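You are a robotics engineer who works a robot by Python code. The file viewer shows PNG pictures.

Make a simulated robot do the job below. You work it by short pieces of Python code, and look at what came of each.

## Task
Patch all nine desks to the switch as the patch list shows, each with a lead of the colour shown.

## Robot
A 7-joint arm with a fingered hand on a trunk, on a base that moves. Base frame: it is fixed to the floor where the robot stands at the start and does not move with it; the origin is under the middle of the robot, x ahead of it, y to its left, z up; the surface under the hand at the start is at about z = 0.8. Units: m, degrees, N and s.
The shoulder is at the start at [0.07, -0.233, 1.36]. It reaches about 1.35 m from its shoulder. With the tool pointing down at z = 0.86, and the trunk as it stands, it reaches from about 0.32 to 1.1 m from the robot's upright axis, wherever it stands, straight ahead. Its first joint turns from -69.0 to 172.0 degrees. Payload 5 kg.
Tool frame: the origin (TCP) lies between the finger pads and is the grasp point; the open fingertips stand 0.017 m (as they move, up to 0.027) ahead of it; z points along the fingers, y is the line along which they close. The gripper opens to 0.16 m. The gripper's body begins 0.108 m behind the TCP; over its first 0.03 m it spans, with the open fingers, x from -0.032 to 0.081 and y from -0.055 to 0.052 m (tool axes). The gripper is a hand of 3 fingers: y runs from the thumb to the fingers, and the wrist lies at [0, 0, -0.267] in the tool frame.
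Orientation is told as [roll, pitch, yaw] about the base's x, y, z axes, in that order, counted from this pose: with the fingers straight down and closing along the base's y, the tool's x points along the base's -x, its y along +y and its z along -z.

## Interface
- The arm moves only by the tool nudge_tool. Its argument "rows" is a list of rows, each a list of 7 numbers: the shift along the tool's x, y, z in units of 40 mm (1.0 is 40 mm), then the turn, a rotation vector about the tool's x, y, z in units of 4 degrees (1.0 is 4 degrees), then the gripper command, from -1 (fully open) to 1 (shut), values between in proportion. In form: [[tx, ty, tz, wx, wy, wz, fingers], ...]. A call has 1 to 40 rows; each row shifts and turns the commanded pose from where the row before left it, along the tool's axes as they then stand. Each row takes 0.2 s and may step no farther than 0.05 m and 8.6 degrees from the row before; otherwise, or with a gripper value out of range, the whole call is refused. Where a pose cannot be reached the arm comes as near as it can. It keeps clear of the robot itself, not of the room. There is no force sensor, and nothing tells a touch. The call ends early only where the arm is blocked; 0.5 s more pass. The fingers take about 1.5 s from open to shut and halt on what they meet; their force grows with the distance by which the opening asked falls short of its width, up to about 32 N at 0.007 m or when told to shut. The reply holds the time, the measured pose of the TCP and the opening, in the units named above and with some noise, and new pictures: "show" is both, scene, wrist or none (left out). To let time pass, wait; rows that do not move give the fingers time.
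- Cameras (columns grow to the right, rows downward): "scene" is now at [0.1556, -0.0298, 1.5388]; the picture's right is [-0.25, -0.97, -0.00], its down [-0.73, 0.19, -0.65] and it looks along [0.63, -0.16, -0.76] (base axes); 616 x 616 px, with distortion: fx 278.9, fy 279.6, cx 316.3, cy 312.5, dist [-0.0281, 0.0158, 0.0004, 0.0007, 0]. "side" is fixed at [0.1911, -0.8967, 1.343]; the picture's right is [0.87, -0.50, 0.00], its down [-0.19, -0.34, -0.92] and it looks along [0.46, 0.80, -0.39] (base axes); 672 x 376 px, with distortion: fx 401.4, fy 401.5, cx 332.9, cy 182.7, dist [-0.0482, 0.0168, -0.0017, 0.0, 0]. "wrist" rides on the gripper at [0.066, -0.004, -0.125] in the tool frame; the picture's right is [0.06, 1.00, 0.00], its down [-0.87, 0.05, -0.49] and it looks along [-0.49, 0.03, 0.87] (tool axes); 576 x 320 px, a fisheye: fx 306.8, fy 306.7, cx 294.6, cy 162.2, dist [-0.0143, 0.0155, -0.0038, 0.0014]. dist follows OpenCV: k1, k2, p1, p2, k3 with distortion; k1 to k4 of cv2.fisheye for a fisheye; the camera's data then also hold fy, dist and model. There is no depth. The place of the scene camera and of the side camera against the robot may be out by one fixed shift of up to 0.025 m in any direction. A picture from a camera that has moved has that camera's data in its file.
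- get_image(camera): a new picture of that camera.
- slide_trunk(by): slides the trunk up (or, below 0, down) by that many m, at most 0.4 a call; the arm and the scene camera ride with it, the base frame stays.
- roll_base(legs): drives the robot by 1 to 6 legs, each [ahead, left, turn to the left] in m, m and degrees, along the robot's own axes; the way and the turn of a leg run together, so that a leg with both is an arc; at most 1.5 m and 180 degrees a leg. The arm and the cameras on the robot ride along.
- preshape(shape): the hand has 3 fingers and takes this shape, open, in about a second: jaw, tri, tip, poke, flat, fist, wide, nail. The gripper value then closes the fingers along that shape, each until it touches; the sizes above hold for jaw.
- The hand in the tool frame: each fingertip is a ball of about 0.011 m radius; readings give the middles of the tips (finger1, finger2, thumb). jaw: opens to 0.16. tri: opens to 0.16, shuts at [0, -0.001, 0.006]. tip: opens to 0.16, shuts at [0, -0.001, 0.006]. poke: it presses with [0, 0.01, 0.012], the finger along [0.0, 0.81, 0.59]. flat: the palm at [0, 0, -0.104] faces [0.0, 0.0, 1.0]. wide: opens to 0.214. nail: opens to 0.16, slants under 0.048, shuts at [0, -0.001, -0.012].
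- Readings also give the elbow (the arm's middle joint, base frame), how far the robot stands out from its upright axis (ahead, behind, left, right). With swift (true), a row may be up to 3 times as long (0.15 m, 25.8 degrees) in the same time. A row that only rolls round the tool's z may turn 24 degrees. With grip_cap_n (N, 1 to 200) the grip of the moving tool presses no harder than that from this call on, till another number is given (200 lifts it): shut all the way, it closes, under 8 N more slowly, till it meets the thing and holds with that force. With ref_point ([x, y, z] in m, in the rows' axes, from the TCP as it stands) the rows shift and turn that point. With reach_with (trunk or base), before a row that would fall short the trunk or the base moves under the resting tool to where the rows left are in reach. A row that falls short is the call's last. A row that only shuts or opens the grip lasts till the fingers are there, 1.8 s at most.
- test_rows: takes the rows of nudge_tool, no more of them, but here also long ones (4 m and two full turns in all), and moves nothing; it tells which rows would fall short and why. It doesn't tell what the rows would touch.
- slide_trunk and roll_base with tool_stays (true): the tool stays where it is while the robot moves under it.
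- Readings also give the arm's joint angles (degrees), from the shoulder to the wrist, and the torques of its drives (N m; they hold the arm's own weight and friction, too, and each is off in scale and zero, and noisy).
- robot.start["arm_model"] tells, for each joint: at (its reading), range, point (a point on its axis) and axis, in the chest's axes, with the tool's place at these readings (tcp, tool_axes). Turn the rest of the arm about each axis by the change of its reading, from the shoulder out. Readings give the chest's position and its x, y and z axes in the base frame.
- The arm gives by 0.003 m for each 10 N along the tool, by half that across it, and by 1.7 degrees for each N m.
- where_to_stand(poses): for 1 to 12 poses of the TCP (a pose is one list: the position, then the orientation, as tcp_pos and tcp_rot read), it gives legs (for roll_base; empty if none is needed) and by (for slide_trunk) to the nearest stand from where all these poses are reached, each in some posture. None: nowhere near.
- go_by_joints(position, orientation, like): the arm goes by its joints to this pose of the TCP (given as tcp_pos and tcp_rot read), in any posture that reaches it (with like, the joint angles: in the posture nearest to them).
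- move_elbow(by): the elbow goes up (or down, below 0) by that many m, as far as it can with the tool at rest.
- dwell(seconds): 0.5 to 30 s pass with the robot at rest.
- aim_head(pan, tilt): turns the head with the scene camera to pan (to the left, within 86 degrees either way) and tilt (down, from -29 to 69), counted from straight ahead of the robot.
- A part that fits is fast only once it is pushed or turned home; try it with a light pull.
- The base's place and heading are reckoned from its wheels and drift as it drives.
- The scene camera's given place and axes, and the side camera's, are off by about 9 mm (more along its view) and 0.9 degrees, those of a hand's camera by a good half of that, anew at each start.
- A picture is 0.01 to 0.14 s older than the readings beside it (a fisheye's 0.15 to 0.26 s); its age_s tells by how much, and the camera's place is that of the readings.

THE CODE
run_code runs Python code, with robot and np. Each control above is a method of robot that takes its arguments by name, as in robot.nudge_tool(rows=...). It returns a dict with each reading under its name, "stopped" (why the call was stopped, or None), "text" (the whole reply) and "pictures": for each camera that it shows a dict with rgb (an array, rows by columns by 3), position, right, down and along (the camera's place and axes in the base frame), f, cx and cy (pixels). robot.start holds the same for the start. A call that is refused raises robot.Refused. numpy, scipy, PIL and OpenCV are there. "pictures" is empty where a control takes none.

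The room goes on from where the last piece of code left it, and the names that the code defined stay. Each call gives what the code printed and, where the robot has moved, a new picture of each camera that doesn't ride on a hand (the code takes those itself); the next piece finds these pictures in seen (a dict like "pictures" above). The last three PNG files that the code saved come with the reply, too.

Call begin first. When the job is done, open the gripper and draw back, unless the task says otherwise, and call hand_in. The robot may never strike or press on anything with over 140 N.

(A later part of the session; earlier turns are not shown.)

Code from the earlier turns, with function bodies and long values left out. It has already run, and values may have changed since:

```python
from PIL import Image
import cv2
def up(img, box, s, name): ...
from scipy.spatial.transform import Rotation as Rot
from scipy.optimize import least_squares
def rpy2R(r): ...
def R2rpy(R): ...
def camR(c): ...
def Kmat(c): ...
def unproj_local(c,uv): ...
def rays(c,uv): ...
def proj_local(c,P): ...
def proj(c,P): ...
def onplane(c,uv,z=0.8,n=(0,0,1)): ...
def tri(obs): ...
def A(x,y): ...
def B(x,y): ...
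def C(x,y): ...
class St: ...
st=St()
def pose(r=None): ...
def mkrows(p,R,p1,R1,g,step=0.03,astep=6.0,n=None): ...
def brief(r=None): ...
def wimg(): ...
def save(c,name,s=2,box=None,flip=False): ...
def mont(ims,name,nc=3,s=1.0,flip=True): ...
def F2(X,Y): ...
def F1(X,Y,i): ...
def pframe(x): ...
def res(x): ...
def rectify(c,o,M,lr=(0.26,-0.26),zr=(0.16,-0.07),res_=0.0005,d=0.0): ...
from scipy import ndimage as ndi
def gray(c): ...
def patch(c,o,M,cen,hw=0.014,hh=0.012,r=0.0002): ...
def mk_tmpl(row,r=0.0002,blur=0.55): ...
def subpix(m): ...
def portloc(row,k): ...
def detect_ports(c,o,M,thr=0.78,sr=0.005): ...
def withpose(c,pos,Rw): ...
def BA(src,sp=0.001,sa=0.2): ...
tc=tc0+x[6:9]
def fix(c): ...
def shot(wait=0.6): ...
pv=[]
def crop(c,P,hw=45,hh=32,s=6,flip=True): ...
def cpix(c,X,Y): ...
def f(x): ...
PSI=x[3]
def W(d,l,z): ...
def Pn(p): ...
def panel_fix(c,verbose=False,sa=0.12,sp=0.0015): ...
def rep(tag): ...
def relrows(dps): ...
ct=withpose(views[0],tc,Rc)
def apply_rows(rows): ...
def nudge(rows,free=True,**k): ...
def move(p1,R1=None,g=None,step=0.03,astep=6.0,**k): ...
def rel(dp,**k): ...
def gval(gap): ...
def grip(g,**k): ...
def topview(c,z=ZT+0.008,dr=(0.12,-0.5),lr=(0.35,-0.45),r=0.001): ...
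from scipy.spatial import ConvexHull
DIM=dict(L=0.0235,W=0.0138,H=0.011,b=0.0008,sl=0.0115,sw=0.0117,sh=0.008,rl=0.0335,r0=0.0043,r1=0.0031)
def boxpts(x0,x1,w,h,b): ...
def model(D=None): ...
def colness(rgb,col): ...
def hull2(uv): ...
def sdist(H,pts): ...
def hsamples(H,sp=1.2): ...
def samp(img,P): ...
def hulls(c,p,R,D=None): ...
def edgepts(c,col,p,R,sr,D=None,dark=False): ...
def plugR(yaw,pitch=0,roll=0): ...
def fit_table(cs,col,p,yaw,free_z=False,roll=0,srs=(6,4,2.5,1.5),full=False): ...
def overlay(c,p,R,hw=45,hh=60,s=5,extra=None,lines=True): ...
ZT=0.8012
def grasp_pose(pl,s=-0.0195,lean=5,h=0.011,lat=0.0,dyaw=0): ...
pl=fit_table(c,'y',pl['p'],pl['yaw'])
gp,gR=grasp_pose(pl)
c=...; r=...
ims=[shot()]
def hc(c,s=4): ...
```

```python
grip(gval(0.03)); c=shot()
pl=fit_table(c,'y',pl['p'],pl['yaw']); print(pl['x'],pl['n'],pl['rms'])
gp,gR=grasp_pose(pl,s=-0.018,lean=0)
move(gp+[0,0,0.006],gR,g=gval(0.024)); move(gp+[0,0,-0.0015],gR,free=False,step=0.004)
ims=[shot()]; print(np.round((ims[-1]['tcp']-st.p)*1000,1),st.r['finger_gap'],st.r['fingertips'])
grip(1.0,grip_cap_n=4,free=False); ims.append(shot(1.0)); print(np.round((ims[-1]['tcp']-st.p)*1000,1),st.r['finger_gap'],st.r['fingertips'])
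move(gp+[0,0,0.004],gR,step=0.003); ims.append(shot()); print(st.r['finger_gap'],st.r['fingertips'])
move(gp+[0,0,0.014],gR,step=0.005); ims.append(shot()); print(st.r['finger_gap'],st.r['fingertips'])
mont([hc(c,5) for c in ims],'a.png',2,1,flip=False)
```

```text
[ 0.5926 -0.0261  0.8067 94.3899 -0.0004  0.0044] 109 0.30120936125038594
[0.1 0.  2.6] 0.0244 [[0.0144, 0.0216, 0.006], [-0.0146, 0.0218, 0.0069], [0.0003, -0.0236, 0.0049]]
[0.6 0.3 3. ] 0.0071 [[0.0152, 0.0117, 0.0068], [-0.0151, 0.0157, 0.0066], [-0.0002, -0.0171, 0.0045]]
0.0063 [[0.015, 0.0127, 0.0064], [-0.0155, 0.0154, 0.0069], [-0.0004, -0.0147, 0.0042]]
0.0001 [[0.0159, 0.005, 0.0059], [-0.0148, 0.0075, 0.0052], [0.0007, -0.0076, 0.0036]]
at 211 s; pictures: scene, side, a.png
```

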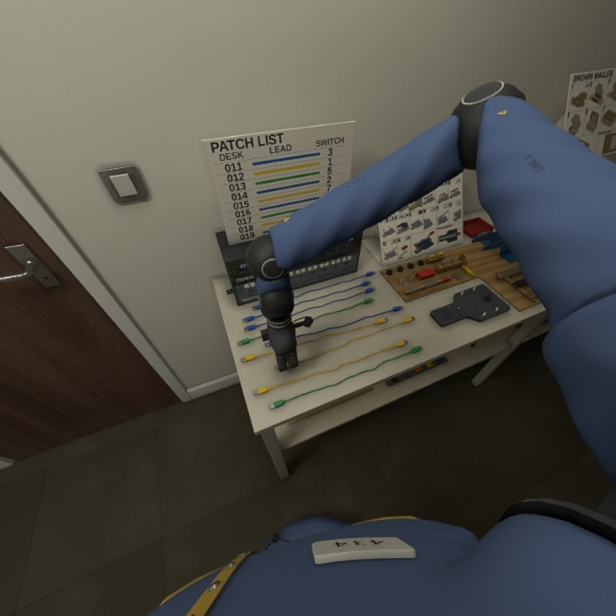

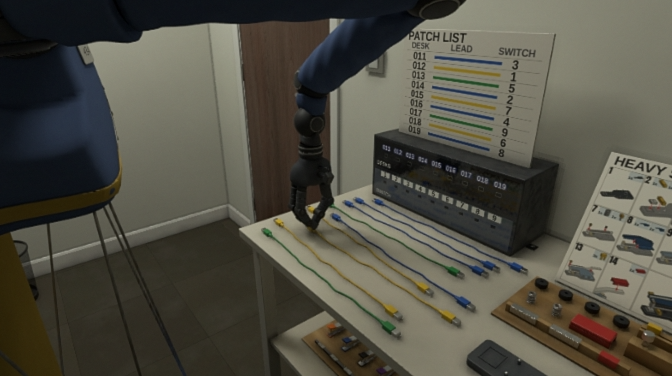

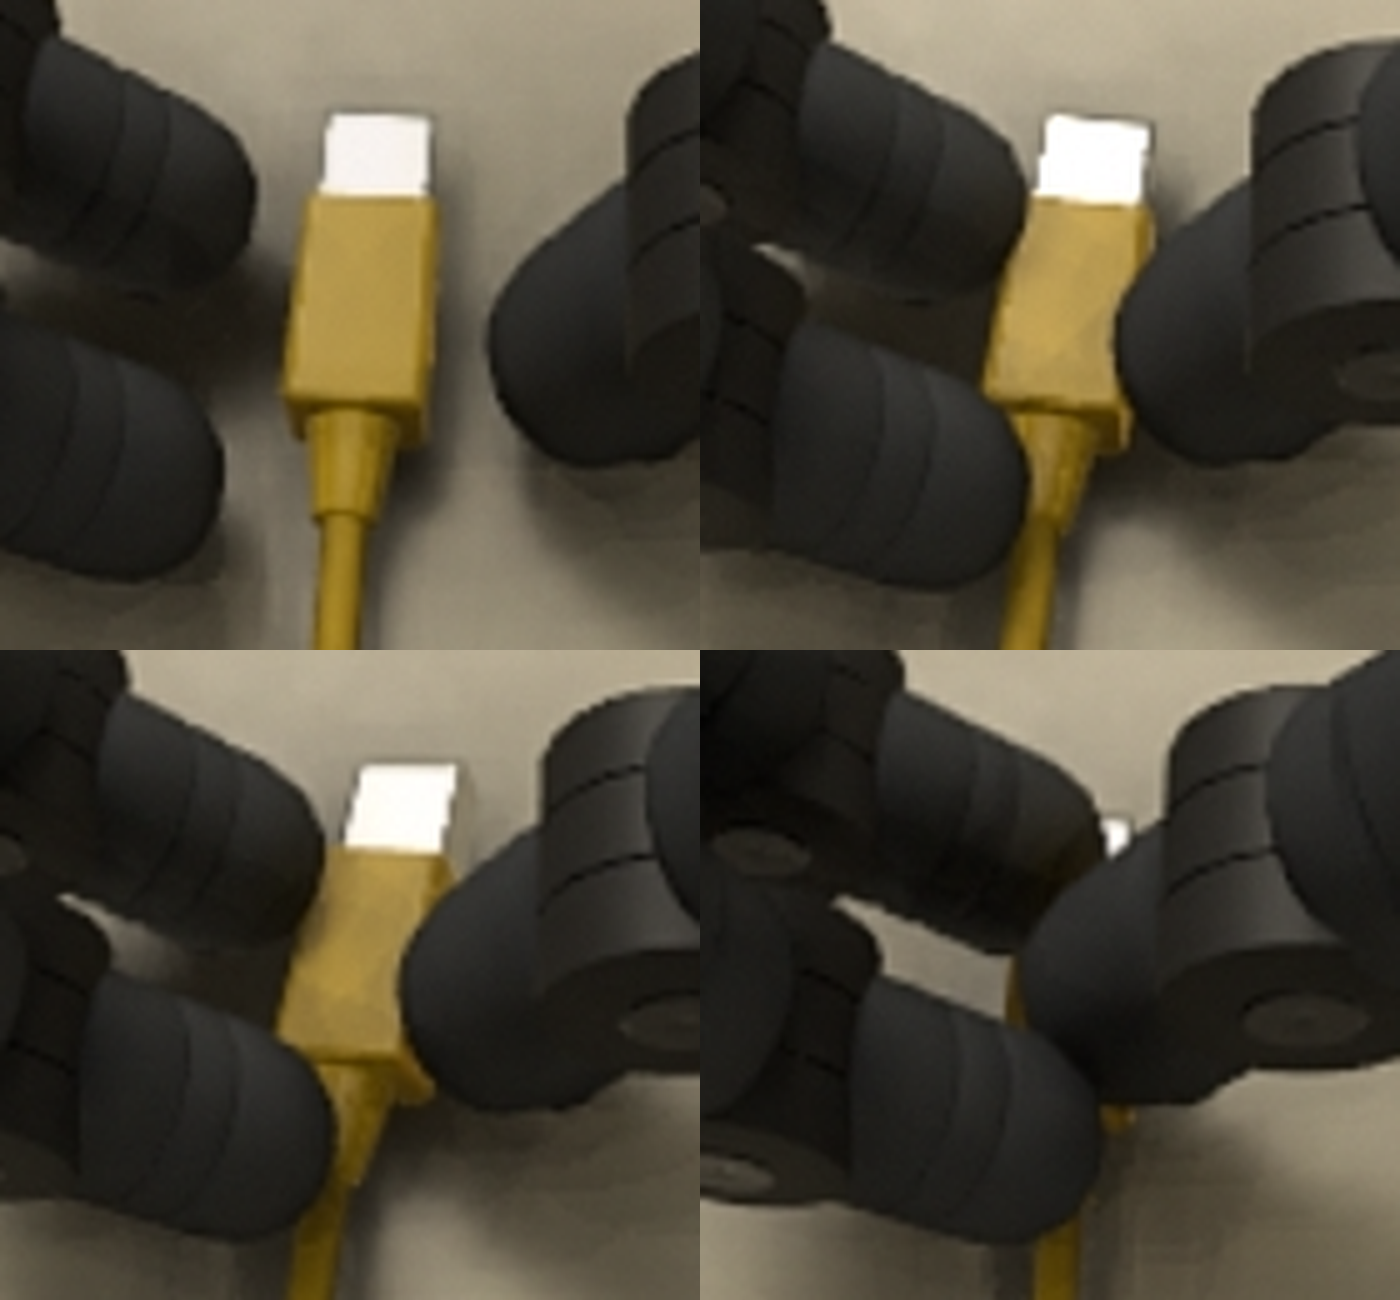

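```python
grip(gval(0.03)); c=shot()
pl=fit_table(c,'y',pl['p'],pl['yaw']); print(pl['x'],pl['n'],pl['rms'])
move(st.p+[0,0,0.04])
st.r=robot.preshape(shape='nail'); grip(gval(0.026)); c=shot(); print(st.r['finger_gap'],st.r['fingertips']); save(c,'b.png',2,flip=True)
gp,gR=grasp_pose(pl,s=-0.018,lean=0); gp=gp-[0,0,0.018]
move(gp+[0,0,0.008],gR)
for dz in [0.006,0.004,0.003,0.002,0.001,0,-0.001,-0.002]:
    move(gp+[0,0,dz],gR,free=False); c=shot(0.5); r=st.r
    q=fit_table(c,'y',pl['p'],pl['yaw'],srs=(2.5,1.5))
    print(dz,np.round((c['tcp']-st.p)*1000,1),r['joint torques'],np.round(np.array(r['fingertips'])*1000,1).tolist(),np.round(proj(c,q['p'])[0],2))
save(c,'a.png',2,flip=True)
```

```text
[ 0.5916 -0.0231  0.8067 95.5965 -0.0001  0.0004] 112 0.15774888129138692
0.0269 [[0.0155, 0.0225, -0.0118], [-0.0147, 0.0224, -0.0106], [-0.0006, -0.0244, -0.0124]]
0.006 [-0.8  0.1  0.6] [57.64, 2.18, 12.77, 0.31, 0.29, 0.17, 0.12] [[15.5, 22.5, -11.8], [-14.7, 22.4, -10.6], [-0.6, -24.4, -12.4]] [303.54 179.9 ]
0.004 [0.  0.2 1.4] [57.82, 1.71, 13.12, 0.58, 0.37, 0.18, 0.06] [[15.5, 22.5, -11.8], [-14.7, 22.4, -10.6], [-0.6, -24.4, -12.4]] [303.8  182.83]
0.003 [-1.7  0.2 -0.1] [57.98, 2.32, 13.25, 0.89, 0.29, 0.19, 0.09] [[15.5, 22.5, -11.8], [-14.7, 22.4, -10.6], [-0.6, -24.4, -12.4]] [301.89 184.9 ]
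0.002 [-1.5  0.9 -1.2] [57.6, 2.36, 13.17, 0.86, 0.32, 0.17, 0.17] [[15.5, 22.5, -11.8], [-14.7, 22.4, -10.6], [-0.6, -24.4, -12.4]] [302.69 185.77]
0.001 [-1.  -0.6 -0.7] [57.52, 1.77, 12.55, 1.07, 0.36, 0.12, 0.14] [[15.5, 22.5, -11.8], [-14.7, 22.4, -10.6], [-0.6, -24.4, -12.4]] [302.41 188.17]
0 [-0.6 -0.3 -0.5] [57.61, 2.4, 13.18, 0.72, 0.25, 0.15, 0.06] [[15.5, 22.5, -11.8], [-14.7, 22.4, -10.6], [-0.6, -24.4, -12.4]] [303.85 187.7 ]
-0.001 [-0.5 -0.7 -0.4] [55.77, 1.76, 12.67, 0.18, 0.53, 0.07, 0.17] [[15.1, 23.0, -12.2], [-15.0, 23.2, -12.0], [-0.6, -24.4, -12.4]] [303.83 189.8 ]
-0.002 [-0.6 -0.3 -0.6] [55.47, 2.23, 12.34, 0.62, 0.02, 0.21, 0.11] [[15.1, 23.0, -12.2], [-14.4, 23.9, -11.7], [0.2, -25.0, -14.3]] [303.81 190.36]
at 229 s; pictures: scene, side, b.png, a.png
```

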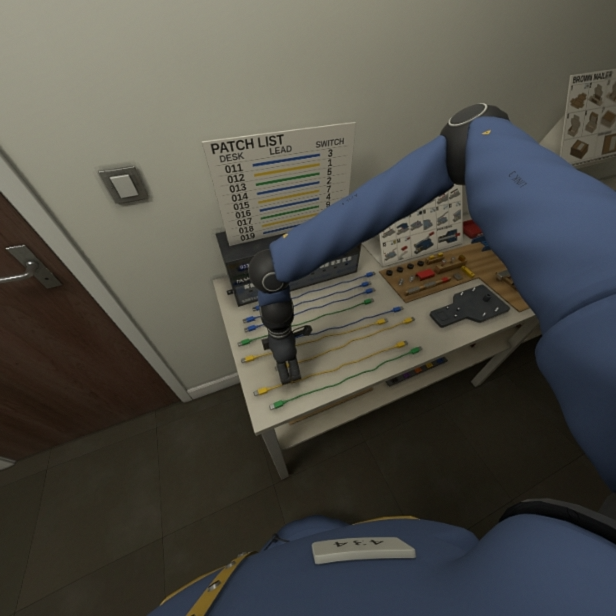

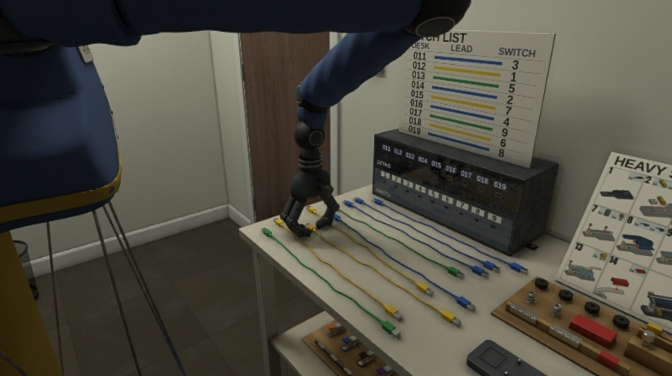

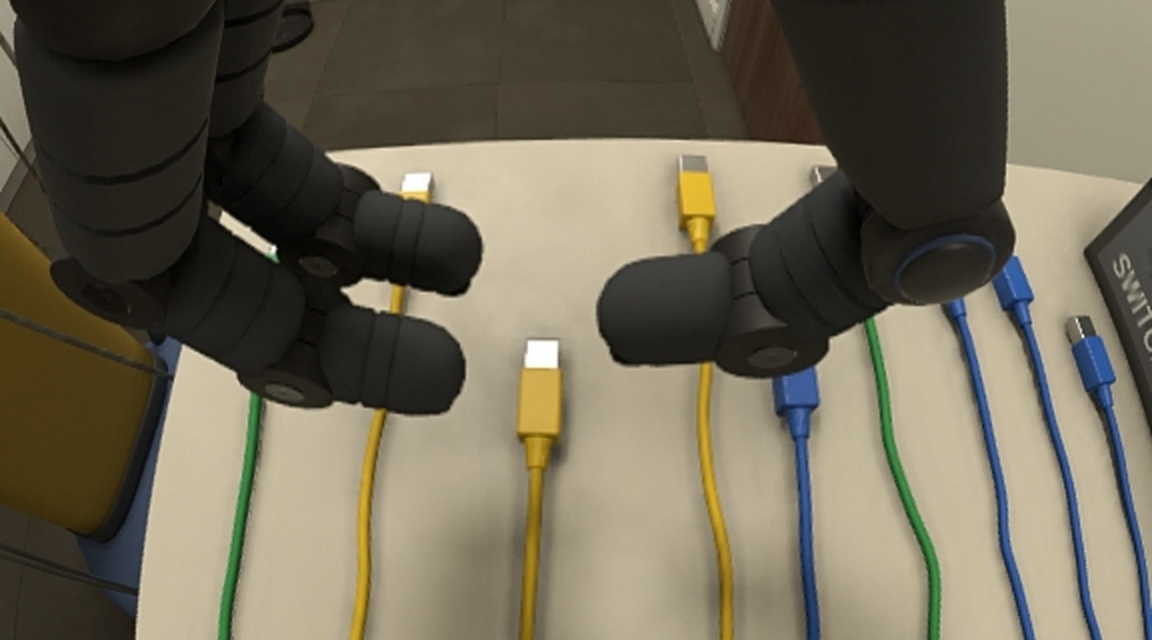

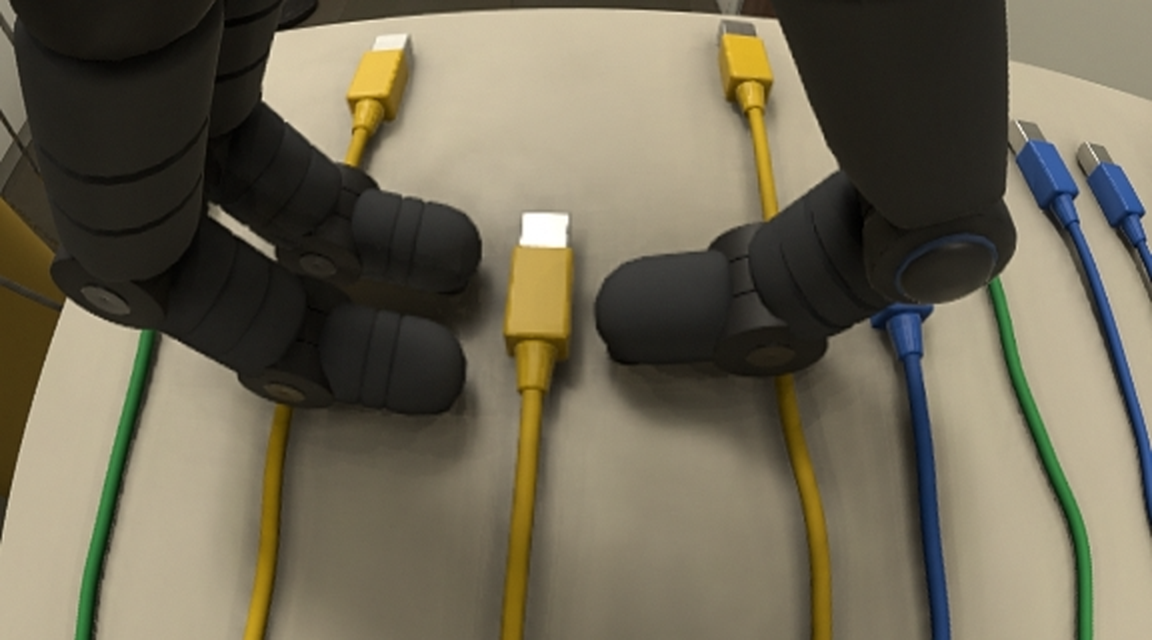

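```python
def hc(c,s=4): 
    return np.array(Image.fromarray(np.ascontiguousarray(c['rgb'][95:235,235:375][::-1,::-1])).resize((140*s,140*s),Image.LANCZOS))
def fing(): print(np.round((pose()[0]-st.p)*1000,1),st.r['finger_gap'],np.round(np.array(st.r['fingertips'])*1000,1).tolist())
ims=[]
grip(1.0,grip_cap_n=5,free=False); ims.append(shot(1.0)); fing()
move(gp+[0,0,0.006],gR,step=0.004); ims.append(shot()); fing()
move(gp+[0,0,0.03],gR,step=0.008); ims.append(shot()); fing()
ims.append(shot(3)); fing()
mont([hc(c,5) for c in ims],'a.png',2,1,flip=False)
```

```text
[-0.1 -0.6  0.2] 0.0094 [[14.6, 12.8, -11.7], [-15.1, 15.2, -12.5], [0.3, -17.2, -14.4]]
[ 0.6 -0.9 -1.9] 0.0091 [[14.6, 12.8, -11.7], [-15.1, 15.2, -12.5], [0.3, -17.2, -14.4]]
[ 0.3  0.4 -1. ] 0.009 [[14.6, 12.8, -11.7], [-15.1, 15.2, -12.5], [0.3, -17.2, -14.4]]
[ 0.3  0.4 -1. ] 0.008 [[14.8, 12.1, -10.8], [-15.1, 15.2, -12.5], [0.2, -17.4, -13.2]]
at 237 s; pictures: scene, side, a.png
```

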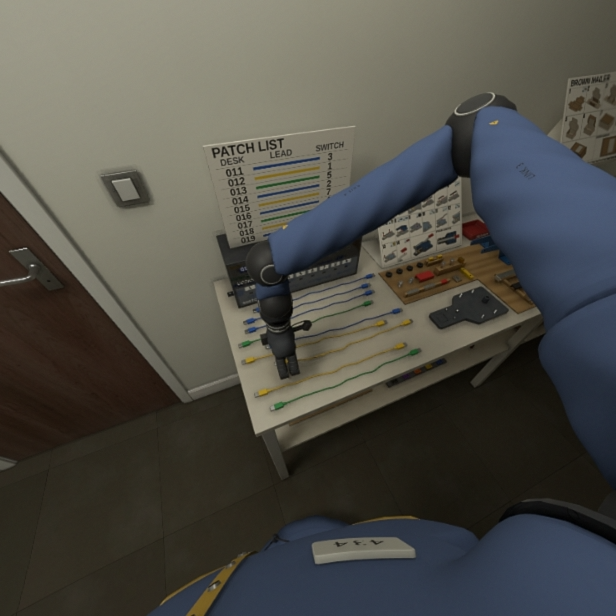

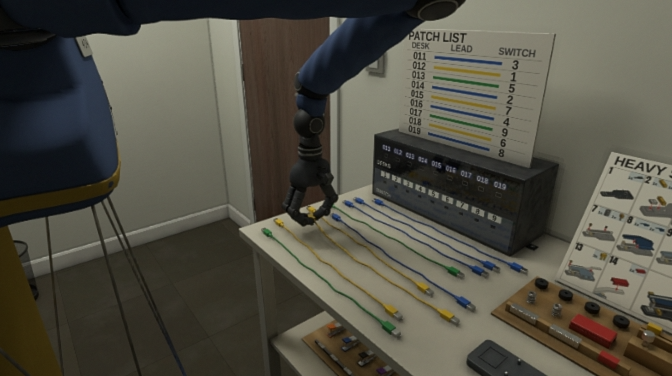

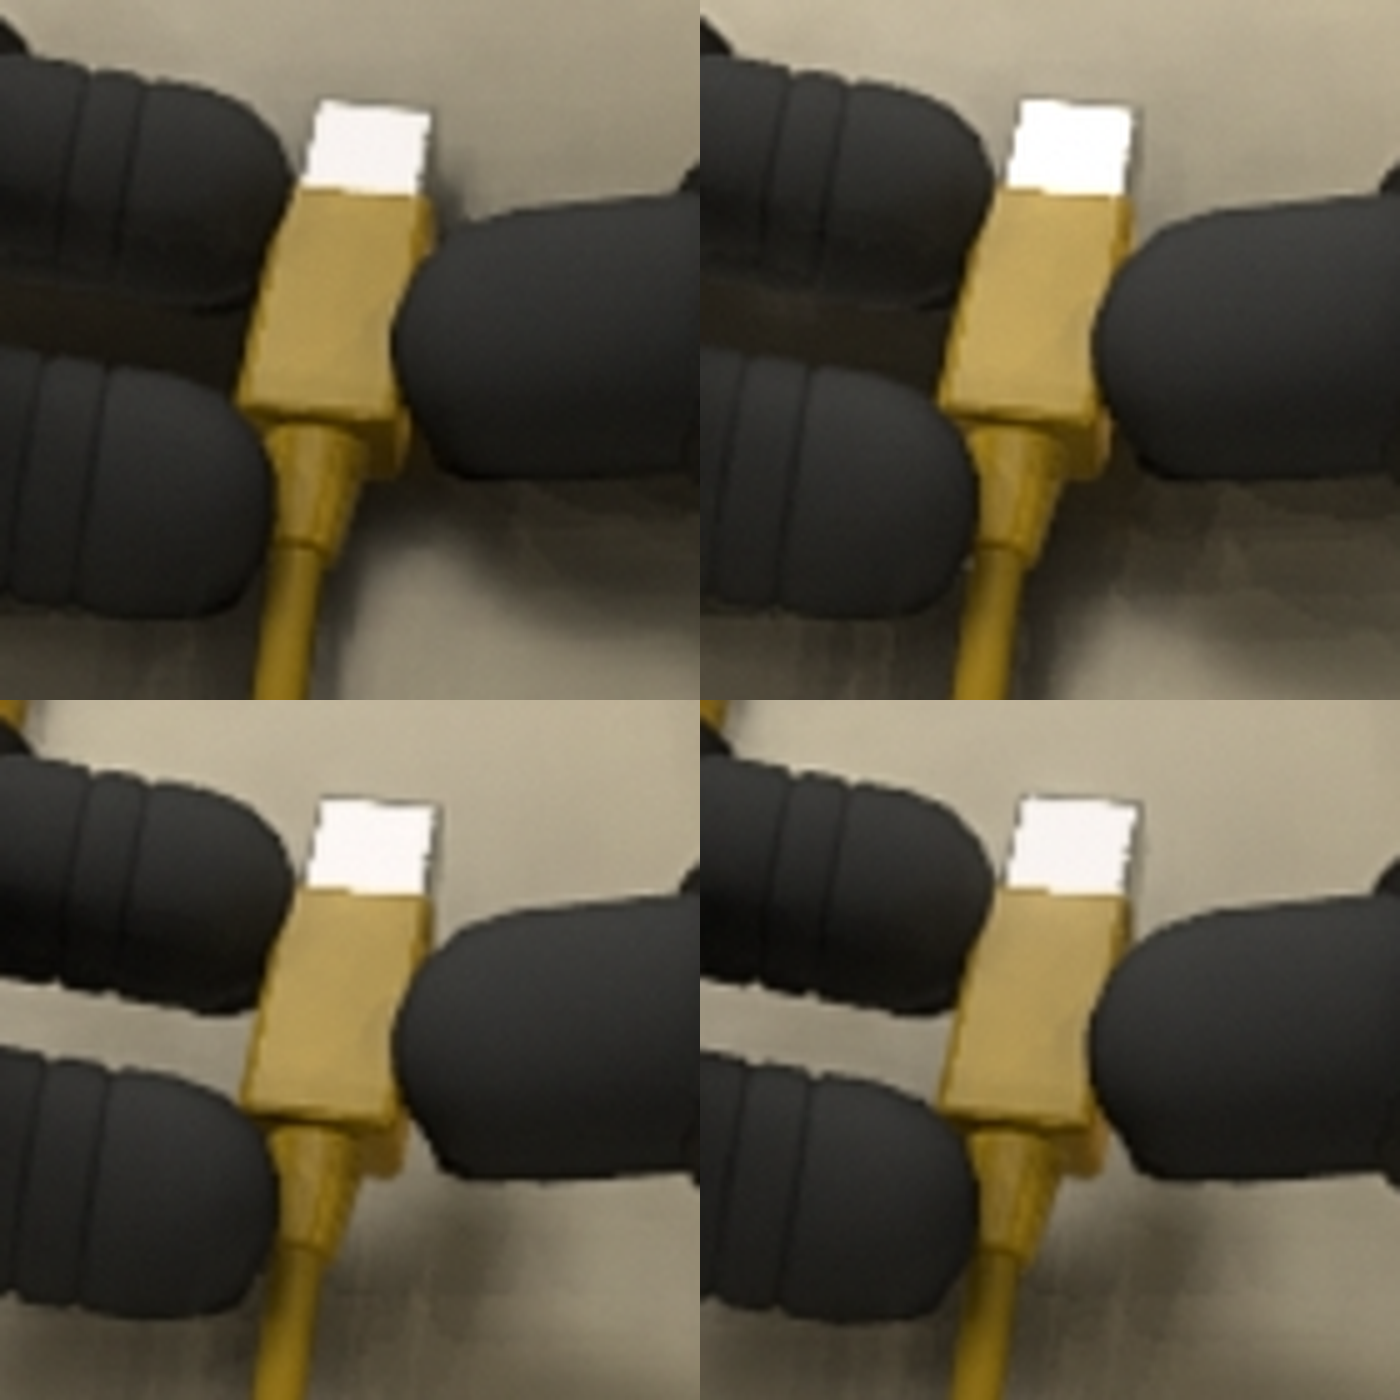

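```python
def box_edges(x0,x1,w,h,b,tag):
    c=np.array([(x0+x1)/2,0,0]); hs=np.array([(x1-x0)/2,w/2,h/2]); E=[]
    for ax in range(3):
        j,k=[i for i in range(3) if i!=ax]
        for sj in(1,-1):
            for sk in(1,-1):
                n1=np.zeros(3);n1[j]=sj;n2=np.zeros(3);n2[k]=sk;e=np.zeros(3);e[ax]=1
                E.append((c+n1*(hs[j]-b)+n2*(hs[k]-b),e,hs[ax]-b-0.0006,n1,n2,b,tag))
    return E
def seg_box(P,cam,lo,hi):
    d=cam-P; 
    with np.errstate(divide='ignore',invalid='ignore'):
        t0=(lo-P)/d;t1=(hi-P)/d
    tn=np.minimum(t0,t1).max(1);tf=np.maximum(t0,t1).min(1)
    return (tn<tf)&(tf>0.002)
def seg_ball(P,cam,ctr,r):
    d=cam-P; d/=np.linalg.norm(d,axis=1)[:,None]; t=np.maximum(((ctr-P)*d).sum(1),0)
    return np.linalg.norm(P+d*t[:,None]-ctr,axis=1)<r
def model_samples(cam,D,balls=(),sp=0.0007):
    """cam, balls in plug frame. returns points, tangents, outward dirs, kind(0 boot sil,1 boot inner,2 shell,3 cone)"""
    Ps=[];Ts=[];Ns=[];Ks=[]
    for c0,e,hl,n1,n2,b,tag in box_edges(-D['L'],0,D['W'],D['H'],D['b'],'B')+box_edges(-0.002,D['sl'],D['sw'],D['sh'],0.0002,'S'):
        v=cam-c0; v/=np.linalg.norm(v); f1,f2=n1@v,n2@v
        if f1<=0 and f2<=0: continue
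        n=np.cross(e,v); n/=np.linalg.norm(n)
        if n@(n1+n2)<0: n=-n
        inner=f1>0 and f2>0
        if inner and min(f1,f2)<0.25:
            if tag=='S': continue
            continue
        if tag=='S' and not inner and abs(n1[2]+n2[2]-1)>0.1: continue
        off=(n1+n2)/np.sqrt(2)*b if inner else n*b
        m=max(2,int(2*hl/sp)); P=c0+off+np.linspace(-hl,hl,m)[:,None]*e
        Ps.append(P);Ts.append(np.tile(e,(m,1)));Ns.append(np.tile(n,(m,1)));Ks+=[(1 if inner else 0) if tag=='B' else 2]*m
    e=np.array([1.,0,0]); v=cam-[-D['rl'],0,0]; n=np.cross(e,v); n/=np.linalg.norm(n)
    for sg in(1,-1):
        t=np.linspace(0.15,0.9,8)[:,None]; a=np.array([-D['L'],0,0])+sg*n*D['r0']; b=np.array([-D['rl'],0,0])+sg*n*D['r1']
        Ps.append(a+t*(b-a));Ts.append(np.tile((b-a)/np.linalg.norm(b-a),(8,1)));Ns.append(np.tile(sg*n,(8,1)));Ks+=[3]*8
    P=np.vstack(Ps);T=np.vstack(Ts);N=np.vstack(Ns);K=np.array(Ks); m=0.0008
    occ=(K==2)&seg_box(P,cam,np.array([-D['L']-m,-D['W']/2-m,-D['H']/2-m]),np.array([m,D['W']/2+m,D['H']/2+m]))
    for t in np.linspace(0,1.6,7):
        occ|=(K<2)&seg_ball(P,cam,np.array([-D['L']-t*(D['rl']-D['L']),0,0]),(D['r0']+min(t,1)*(D['r1']-D['r0']))+0.0008)
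    # cone edges seen against the boot's rear face are weak
    occ|=(K==3)&seg_box(P,P+(P-cam),np.array([-D['L'],-D['W']/2-m,-D['H']/2-m]),np.array([0,D['W']/2+m,D['H']/2+m]))
    for ctr,r in balls: occ|=seg_ball(P,cam,ctr,r)
    return P[~occ],T[~occ],N[~occ],K[~occ]
def measure(c,col,p,R,sr,D,balls=()):
    cam=R.T@(c['position']-p)
    P,T,N,K=model_samples(cam,D,[(R.T@(b-p),r) for b,r in balls])
    uv=proj(c,p+P@R.T); t=proj(c,p+(P+T*1e-4)@R.T)-uv; n=np.c_[t[:,1],-t[:,0]]; n/=np.linalg.norm(n,axis=1)[:,None]
    n*=np.sign(((proj(c,p+(P+N*1e-4)@R.T)-uv)*n).sum(1))[:,None]
    key='cn'+col
    if key not in c: c[key]=colness(c['rgb'],col)
    S_=np.arange(-sr-2,sr+2.01,0.25); Q=uv[:,None,:]+S_[None,:,None]*n[:,None,:]; Tg=S_[2:-2]
    pc=samp(c[key],Q); pg=np.sqrt(samp(gray(c),Q)+1)*20
    gc=-(pc[:,4:]-pc[:,:-4]); gg=pg[:,4:]-pg[:,:-4]; out=[]
    for i in range(len(P)):
        if not(3<uv[i,0]<572 and 3<uv[i,1]<316): continue
        g=gc[i] if K[i] in(0,3) else gg[i]
        w=(g if K[i] in (0,3) else abs(g))*(abs(Tg)<=sr)*np.exp(-0.5*(Tg/(1.2*sr))**2); j=np.argmax(w)
        if w[j]<(7 if K[i] in (0,3) else 8): continue
        g=g*np.sign(g[j]); sl=slice(max(0,j-4),j+5); a=np.maximum(g[sl]-0.3*g[j],0); tt=(a*Tg[sl]).sum()/a.sum()
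        out.append((P[i],uv[i]+tt*n[i],n[i],K[i]))
    if not out: return None
    return [np.array(a) for a in zip(*out)]
WK=np.array([1,0.6,0.7,0.7])
def fit6(c,col,x0,sig=(.003,.003,.002,10,10,15),srs=(5,3.5,2.5,1.8,1.5),D=None,balls=(),frame=None,xi=None):
    """x = position, yaw,pitch,roll in frame (o,F)"""
    D=D or DIM; o,F=frame or (np.zeros(3),np.eye(3)); x0=np.array(x0,float); x=x0.copy() if xi is None else np.array(xi,float); sig=np.array(sig,float)
    pr=lambda x:(o+F@x[:3],F@plugR(*x[3:]))
    for sr in srs:
        m=measure(c,col,*pr(x),sr,D,balls)
        if m is None or len(m[0])<12: return None
        P,q,n,K=m
        def f(x):
            p,R=pr(x); return np.r_[((proj(c,p+P@R.T)-q)*n).sum(1)/0.3*WK[K],3*(x-x0)/sig]
        s=least_squares(f,x,x_scale=[1e-3,1e-3,1e-3,2,2,2],loss='cauchy' if sr<3 else 'soft_l1',f_scale=1.2,max_nfev=20); x=s.x
    p,R=pr(x); r=s.fun[:-6]*0.3/WK[K]
    return dict(x=x,p=p,R=R,yaw=x[3],n=len(P),rms=np.sqrt(np.median(r**2)),q=q,K=K,res=r,P=P,nrm=n)
FT=np.diag([-1.,1,-1])   # hand frame: x forward (away from camera), y left, z up when the hand is upright
def hframe(c): return c['tcp'],c['R']@FT
def hballs(c):
    B=[]
    for t,r,sg in zip(c['tips'],(0.0112,0.0112,0.0125),(1,1,-1)):
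        for k in (0,0.006,0.012): B.append((c['tcp']+c['R']@(t+[0,sg*k,0]),r))
    return B
def ov6(c,r,hw=45,hh=60,s=6):
    p,R=r['p'],r['R']; u,v=proj(c,p+R@[-0.011,0,0])[0]
    im=np.ascontiguousarray(overlay(c,p,R,hw,hh,s)[::-1,::-1])
    for q,k in zip(r['q'],r['K']): cv2.circle(im,tuple(int(a) for a in np.round((q-[u-hw,v-hh])*s)),1,[(255,0,0),(0,255,255),(0,0,255),(0,255,0)][k],-1)
    return im[::-1,::-1]
def fx(r): return '%s ypr %s n %d rms %.2f'%(np.round(r['x'][:3]*1000,2),np.round(r['x'][3:],1),r['n'],r['rms'])
out=[]; xh=[0.017,0,0.006,-5,0,-8]; xi=None
for c in ims:
    r=fit6(c,'y',xh,balls=hballs(c),frame=hframe(c),xi=xi); xi=r['x']; print(fx(r)); out.append(ov6(c,r))
r=fit6(pv[3],'y',[0.5925,-0.0249,0.8065,99.4,0,0]); print(fx(r)); out.append(ov6(pv[3],r))
mont([out[0],out[3],out[4]],'a.png',3,1,flip=False)
```

```text
[17.62 -1.91  6.89] ypr [-5.5  1.7 -3.4] n 89 rms 0.27
[17.34 -2.21  7.45] ypr [-6.1  0.7 -3.9] n 89 rms 0.25
[17.59 -2.16  7.13] ypr [-5.8 -0.3 -3. ] n 90 rms 0.29
[18.07 -1.93  6.64] ypr [-5.6 -1.8 -4.6] n 93 rms 0.28
[592.39 -24.29 804.95] ypr [99.3  1.6 -0.9] n 150 rms 0.19
at 237 s; pictures: a.png
```

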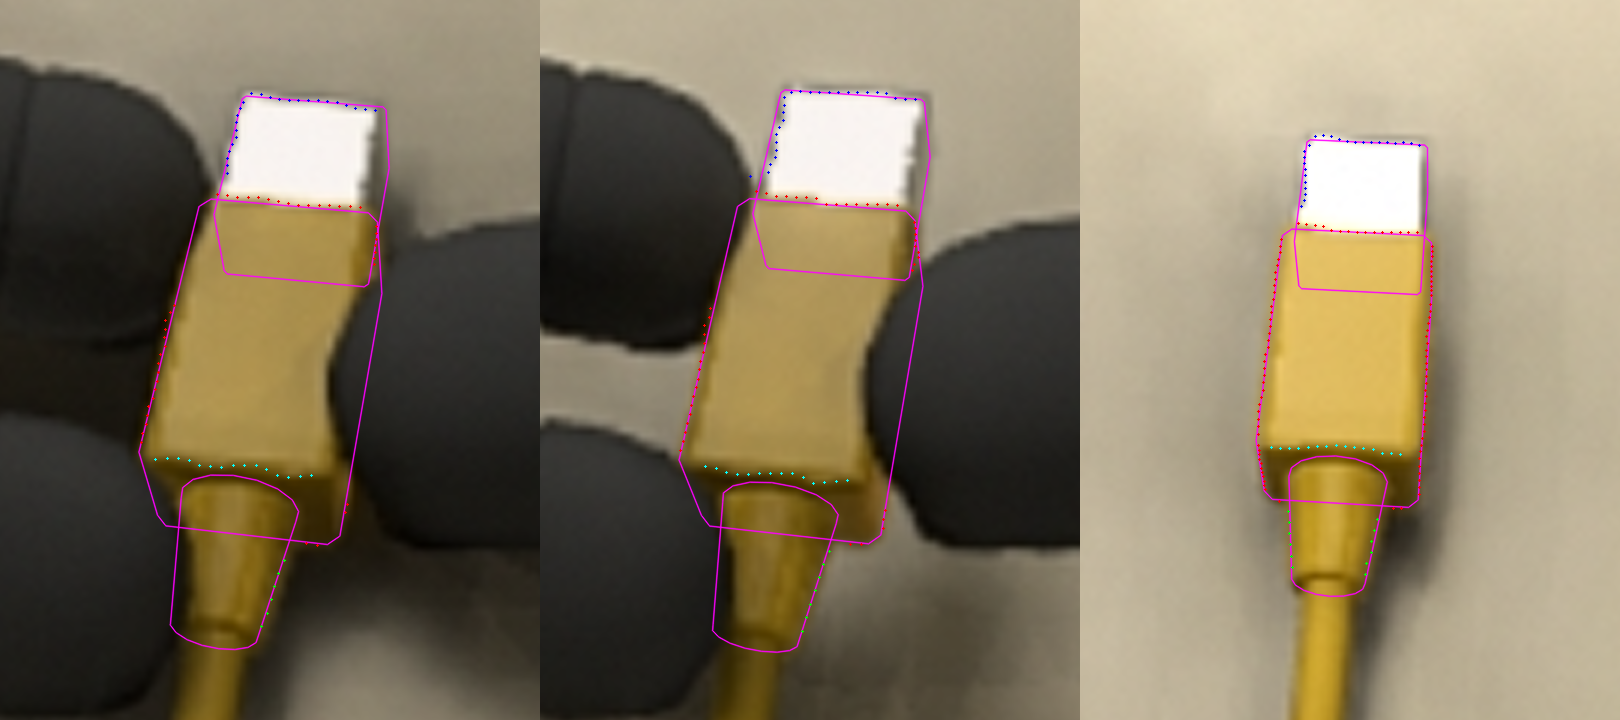

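```python
save(seen['side'],'b.png',5,box=(230,150,430,290))
move(gp+[0,0,0.012],gR,step=0.008)
out=[]
def track(tag,col='y',wait=0.6,show=True):
    global xi
    c=shot(wait); r=fit6(c,col,xh,balls=hballs(c),frame=hframe(c),xi=xi,srs=(4,2.5,1.8,1.5),sig=(.003,.003,.003,10,10,15))
    if r is None: print(tag,'no fit'); out.append(hc(c,4)); return c,r
    xi=r['x']; print(tag,'t',c['t'],fx(r),'gap',st.r['finger_gap'],np.round(c['tips'][:,1:]*1000,1).ravel())
    if show: out.append(ov6(c,r,40,55,5))
    return c,r
track('now'); track('5s',wait=5); track('10s',wait=5)
grip(1.0,grip_cap_n=12); track('12N'); track('12N 5s',wait=5)
grip(1.0,grip_cap_n=25); track('25N'); track('25N 5s',wait=5)
mont(out,'a.png',4,1,flip=False)
```

```text
now t 238.4 [18.37 -2.18  6.34] ypr [-6.6 -2.1 -6.4] n 92 rms 0.28 gap 0.008 [ 12.1 -10.8  15.2 -12.5 -17.4 -13.2]
5s t 243.4 [18.05 -2.24  6.62] ypr [-6.2 -1.  -4.4] n 89 rms 0.29 gap 0.0082 [ 12.6 -11.4  14.  -12.4 -17.4 -13.2]
10s t 248.4 [18.1  -2.29  6.55] ypr [-6.3 -1.2 -5.3] n 89 rms 0.25 gap 0.0082 [ 12.6 -11.4  14.  -12.4 -17.4 -13.2]
12N t 249.5 [18.03 -2.28  6.96] ypr [-6.  -1.3 -5.3] n 85 rms 0.24 gap 0.0075 [ 11.9 -12.1  14.  -12.4 -16.6 -15.2]
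12N 5s t 254.8 [18.07 -2.25  6.99] ypr [-5.9 -1.4 -4.6] n 85 rms 0.24 gap 0.0074 [ 11.9 -12.1  14.  -12.4 -16.6 -15.2]
25N t 256.4 [18.27 -1.85  6.55] ypr [-4.8 -2.2 -4.5] n 82 rms 0.24 gap 0.0054 [ 10.8 -11.5  14.  -12.4 -16.5 -12.8]
25N 5s t 261.8 [18.23 -1.81  6.65] ypr [-4.6 -2.1 -4.1] n 82 rms 0.27 gap 0.0054 [ 10.8 -11.5  14.  -12.4 -16.5 -12.8]
at 262 s; pictures: scene, side, b.png, a.png
```

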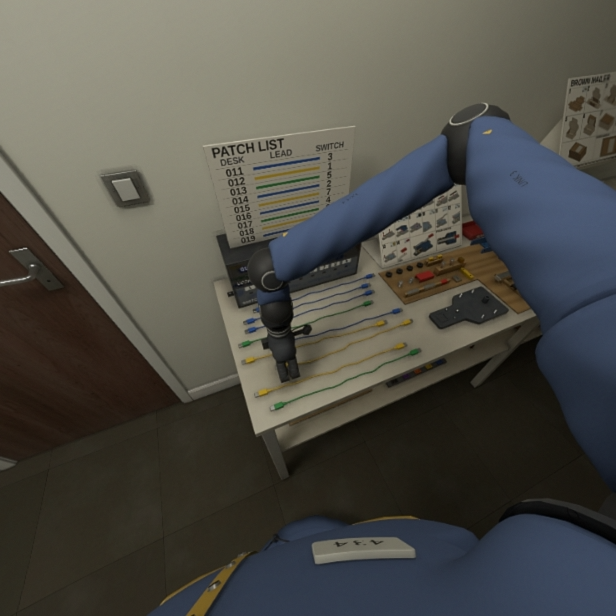

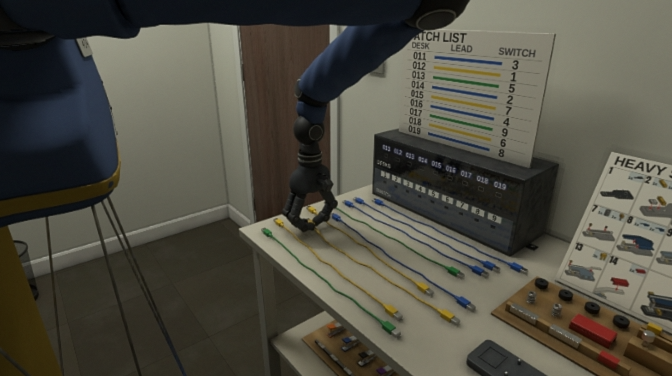

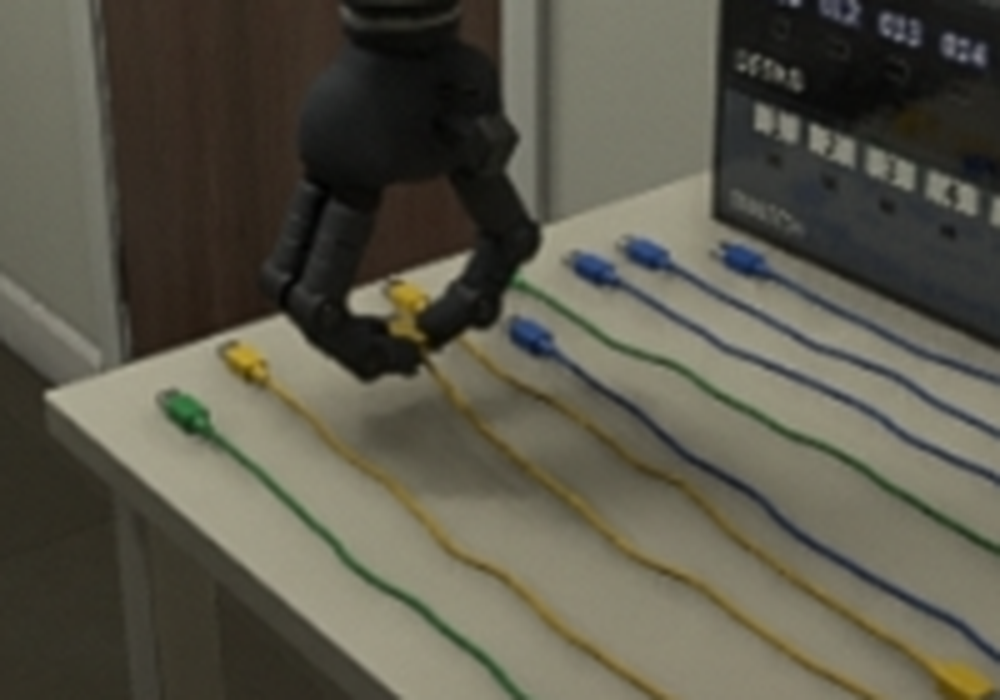

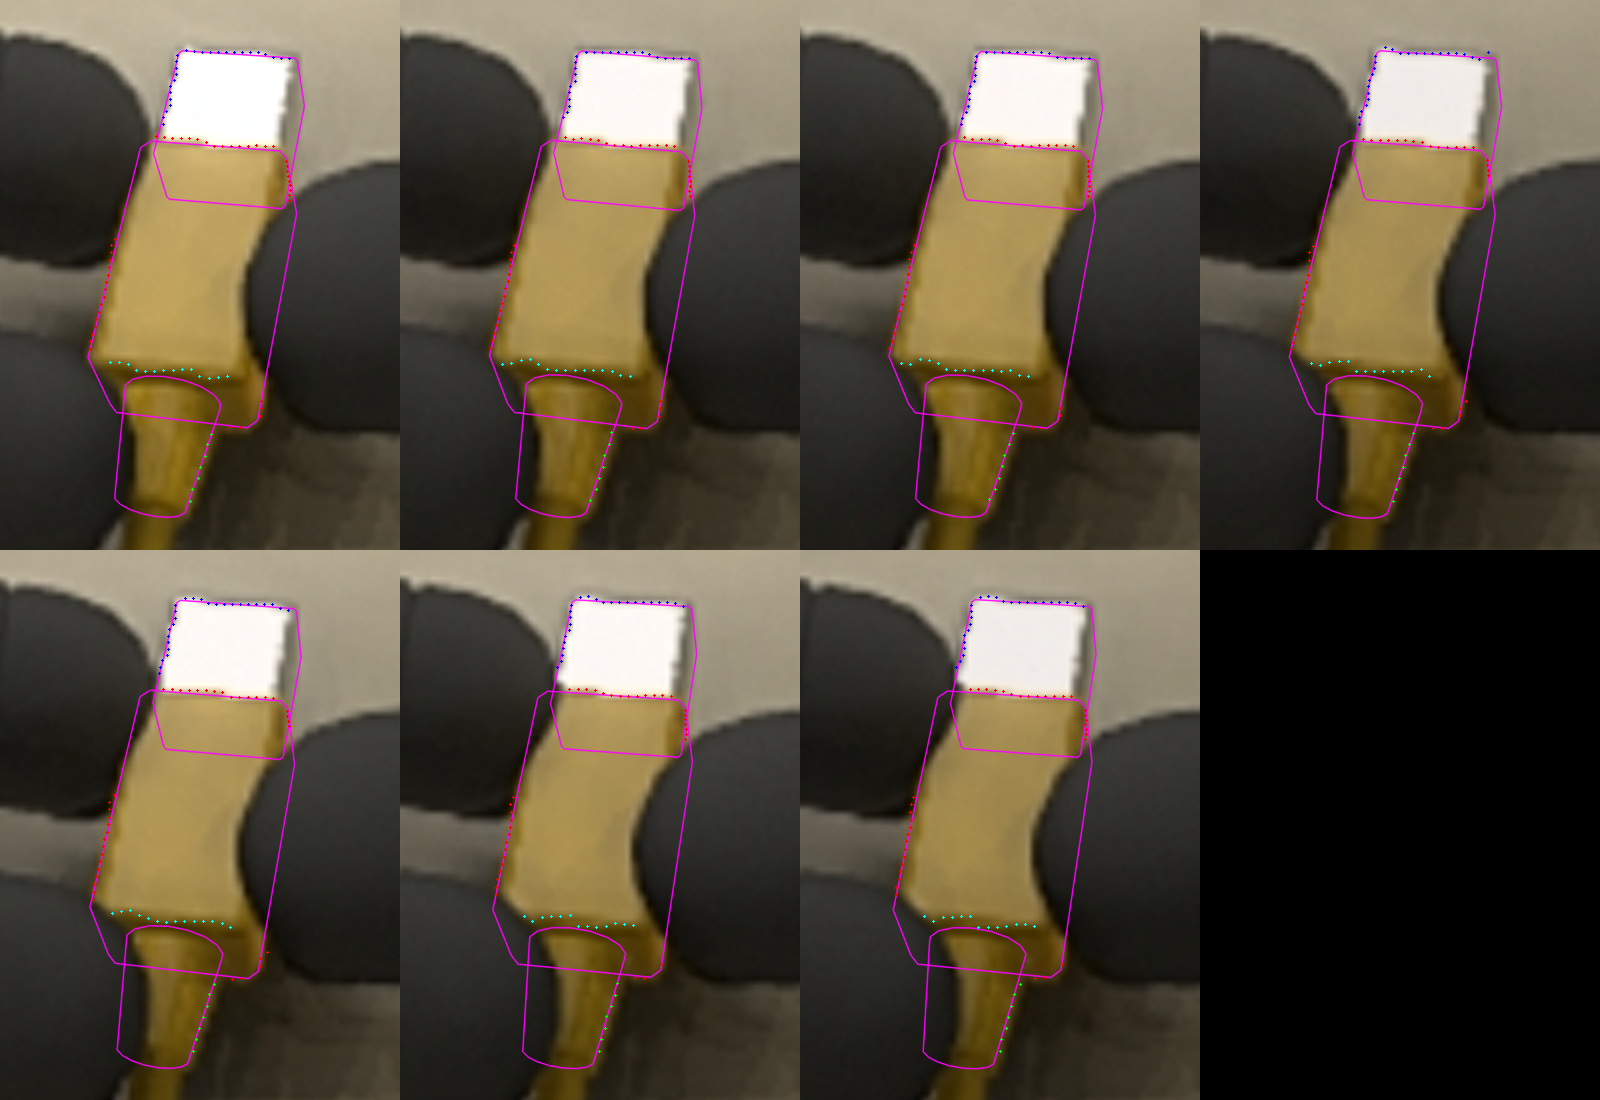

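```python
for n,uv,xs in [('thumb DIP',F2(772,355),(0.012,0.014)),('thumb PIP',F2(945,268),(0.014,0.016)),('f1 DIP',F2(285,392),(0.025,0.027)),('f1 PIP',F2(105,299),(0.026,0.028)),('f2 DIP',F2(320,265),(-0.005,-0.003))]:
    print(n,[np.round(onplane(ct,uv,xx,(1,0,0))[0]*1000,1) for xx in xs])
c=shot(0); 
im=np.ascontiguousarray(np.array(Image.fromarray(c['rgb']).resize((576*3,320*3),Image.LANCZOS)))
for t,r in zip(c['tips'],(0.011,0.011,0.012)):
    v=t-tc; v/=np.linalg.norm(v); a=np.cross(v,[1,0,0]);a/=np.linalg.norm(a);b=np.cross(v,a); th=np.linspace(0,6.283,40)[:,None]
    uv=proj(ct,t+r*(np.cos(th)*a+np.sin(th)*b)); cv2.polylines(im,[np.round((uv+.5)*3-.5).astype(np.int32)],True,(0,255,0),1)
save(im,'a.png',1,flip=True)
```

```text
thumb DIP [array([ 12. , -48.4, -21.6]), array([ 14. , -47. , -25.6])]
thumb PIP [array([ 14. , -66.9, -57.8]), array([ 16. , -64.6, -60.5])]
f1 DIP [array([ 25. ,  47.4, -19.5]), array([ 27. ,  44.4, -25. ])]
f1 PIP [array([ 26. ,  67.5, -56. ]), array([ 28. ,  63.4, -59.7])]
f2 DIP [array([ -5. ,  47. , -20.1]), array([ -3. ,  45.3, -23.2])]
at 262 s; pictures: a.png
```

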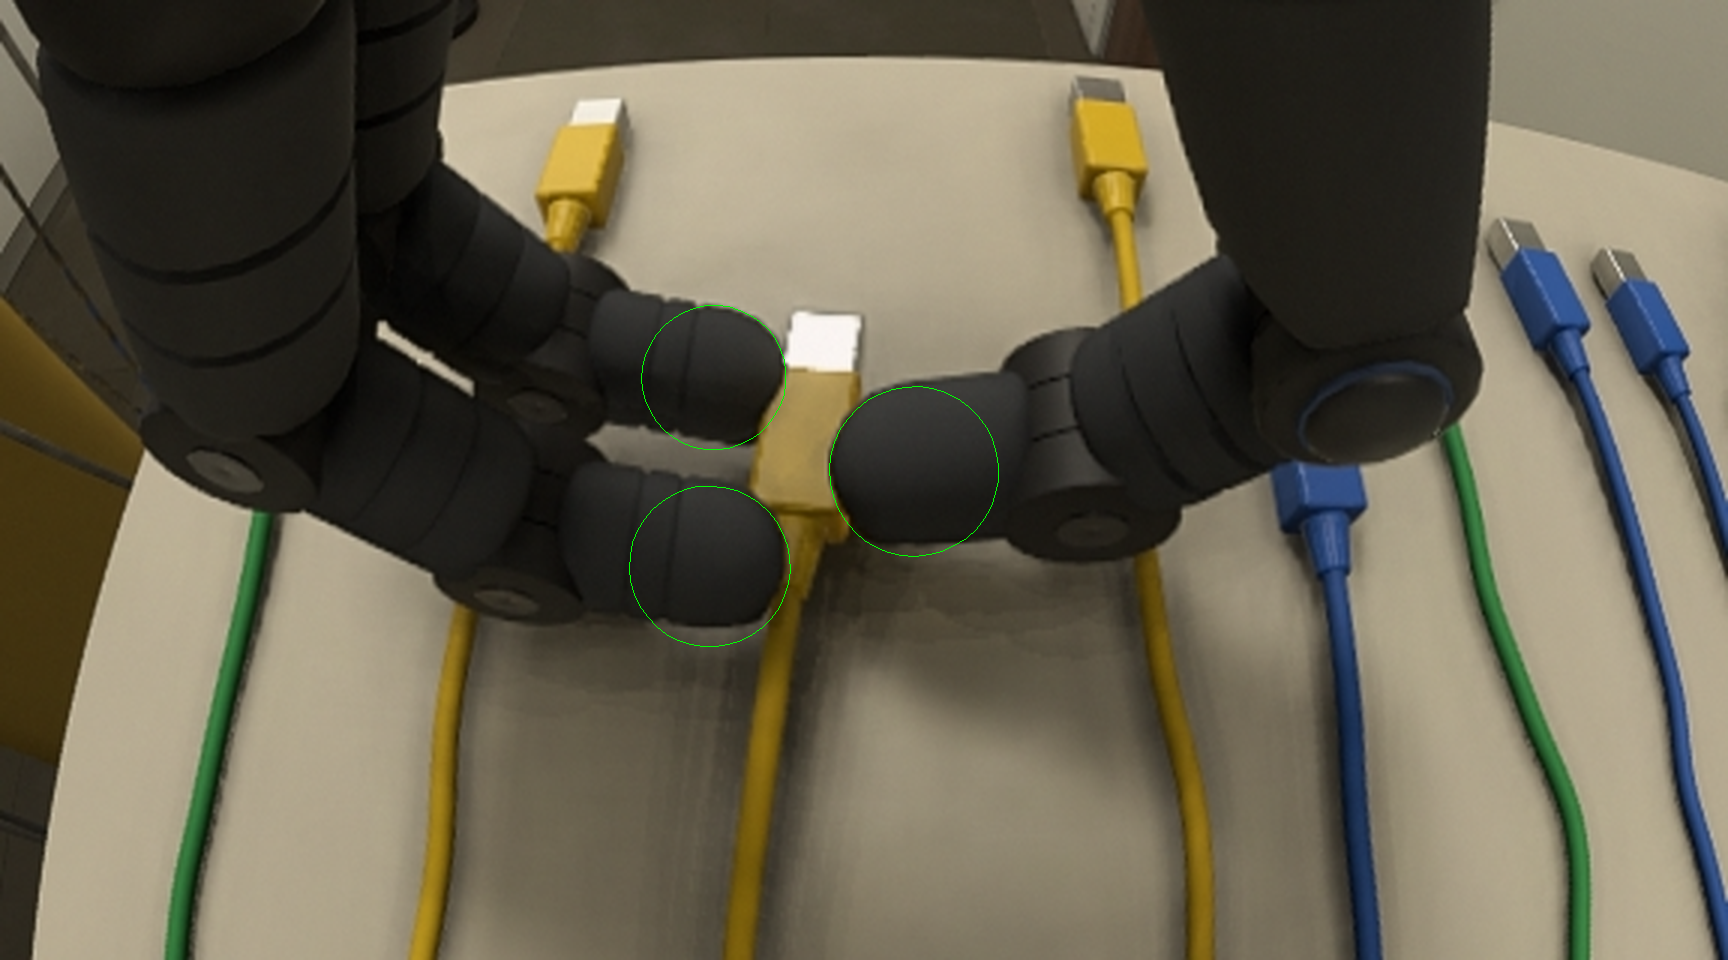

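```python
def grasp_pose(pl,s=-0.025,lean=6,roll=0,press=0.0015,lat=0.0,dyaw=0):
    """nail grasp. thumb ball at s along the plug; press = how far below first full contact"""
    a=plugR(pl['yaw']); R=a@plugR(dyaw,0,0)@plugR(0,0,roll)@plugR(0,-lean,0)@FT
    ctr=pl['p']+a@[s,lat,0]; ctr[2]=ZT+0.011-press
    return ctr-R@[0,-0.0008,-0.0122],R
def putdown(gp,gR):
    move(gp+[0,0,0.003],gR,step=0.006,free=False); grip(gval(0.026),free=False); move(st.p+[0,0,0.02],step=0.01)
def trial(col,pl,cap=15,lift=0.015,gap=0.025,**kw):
    global xi,xh
    c=shot(); pl=fit_table(c,col,pl['p'],pl['yaw']); print('table',pl['x'],pl['n'],round(pl['rms'],2))
    gp,gR=grasp_pose(pl,**kw)
    move(gp+[0,0,0.012],gR,g=gval(gap)); c=shot(); pl=fit_table(c,col,pl['p'],pl['yaw'],srs=(3,2,1.5)); gp,gR=grasp_pose(pl,**kw)
    move(gp,gR,step=0.004,free=False); c=shot(); fing()
    o,F=hframe(c); xh=np.r_[F.T@(pl['p']-o),Rot.from_matrix(F.T@pl['R']).as_euler('xyz',degrees=True)[::-1]]; xi=None
    track('open',col,0)
    grip(1.0,grip_cap_n=5,free=False); track('shut',col,0.8)
    move(gp+[0,0,lift],gR,step=0.004); track('lift',col)
    grip(1.0,grip_cap_n=cap); c,r=track('firm',col,2.0)
    return pl,gp,gR,r
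putdown(gp,gR)
out=[]
pl,gp,gR,r=trial('y',pl,s=-0.025,lean=6,press=0.001)
mont(out,'a.png',4,1,flip=False)
```

```text
table [ 0.5939 -0.0223  0.8067 94.1591 -0.0001  0.001 ] 117 0.16
[ 2.3 -0.6  1.8] 0.0259 [[14.7, 23.5, -12.4], [-15.2, 23.1, -12.0], [0.0, -24.9, -13.2]]
open t 268.7 [25.64 -0.49  1.76] ypr [-0.2  6.6  0.1] n 148 rms 0.21 gap 0.0259 [ 23.5 -12.4  23.1 -12.  -24.9 -13.2]
shut t 270.8 [25.54  0.19  2.28] ypr [ 5.4  6.8 -3.5] n 90 rms 0.20 gap 0.0067 [  6.8 -12.1  15.3 -11.4 -17.9 -13.6]
lift t 272.5 [26.73 -0.71 -0.44] ypr [  2.7   7.1 -11.8] n 96 rms 0.28 gap 0.0057 [  7.7 -11.3  15.3 -11.4 -17.9 -13.6]
firm t 274.9 [24.88 -1.39 -1.72] ypr [  0.8  13.4 -14.4] n 69 rms 0.22 gap 0.0043 [  7.  -11.7  13.7 -12.3 -16.1 -12.1]
at 275 s; pictures: scene, side, a.png
```

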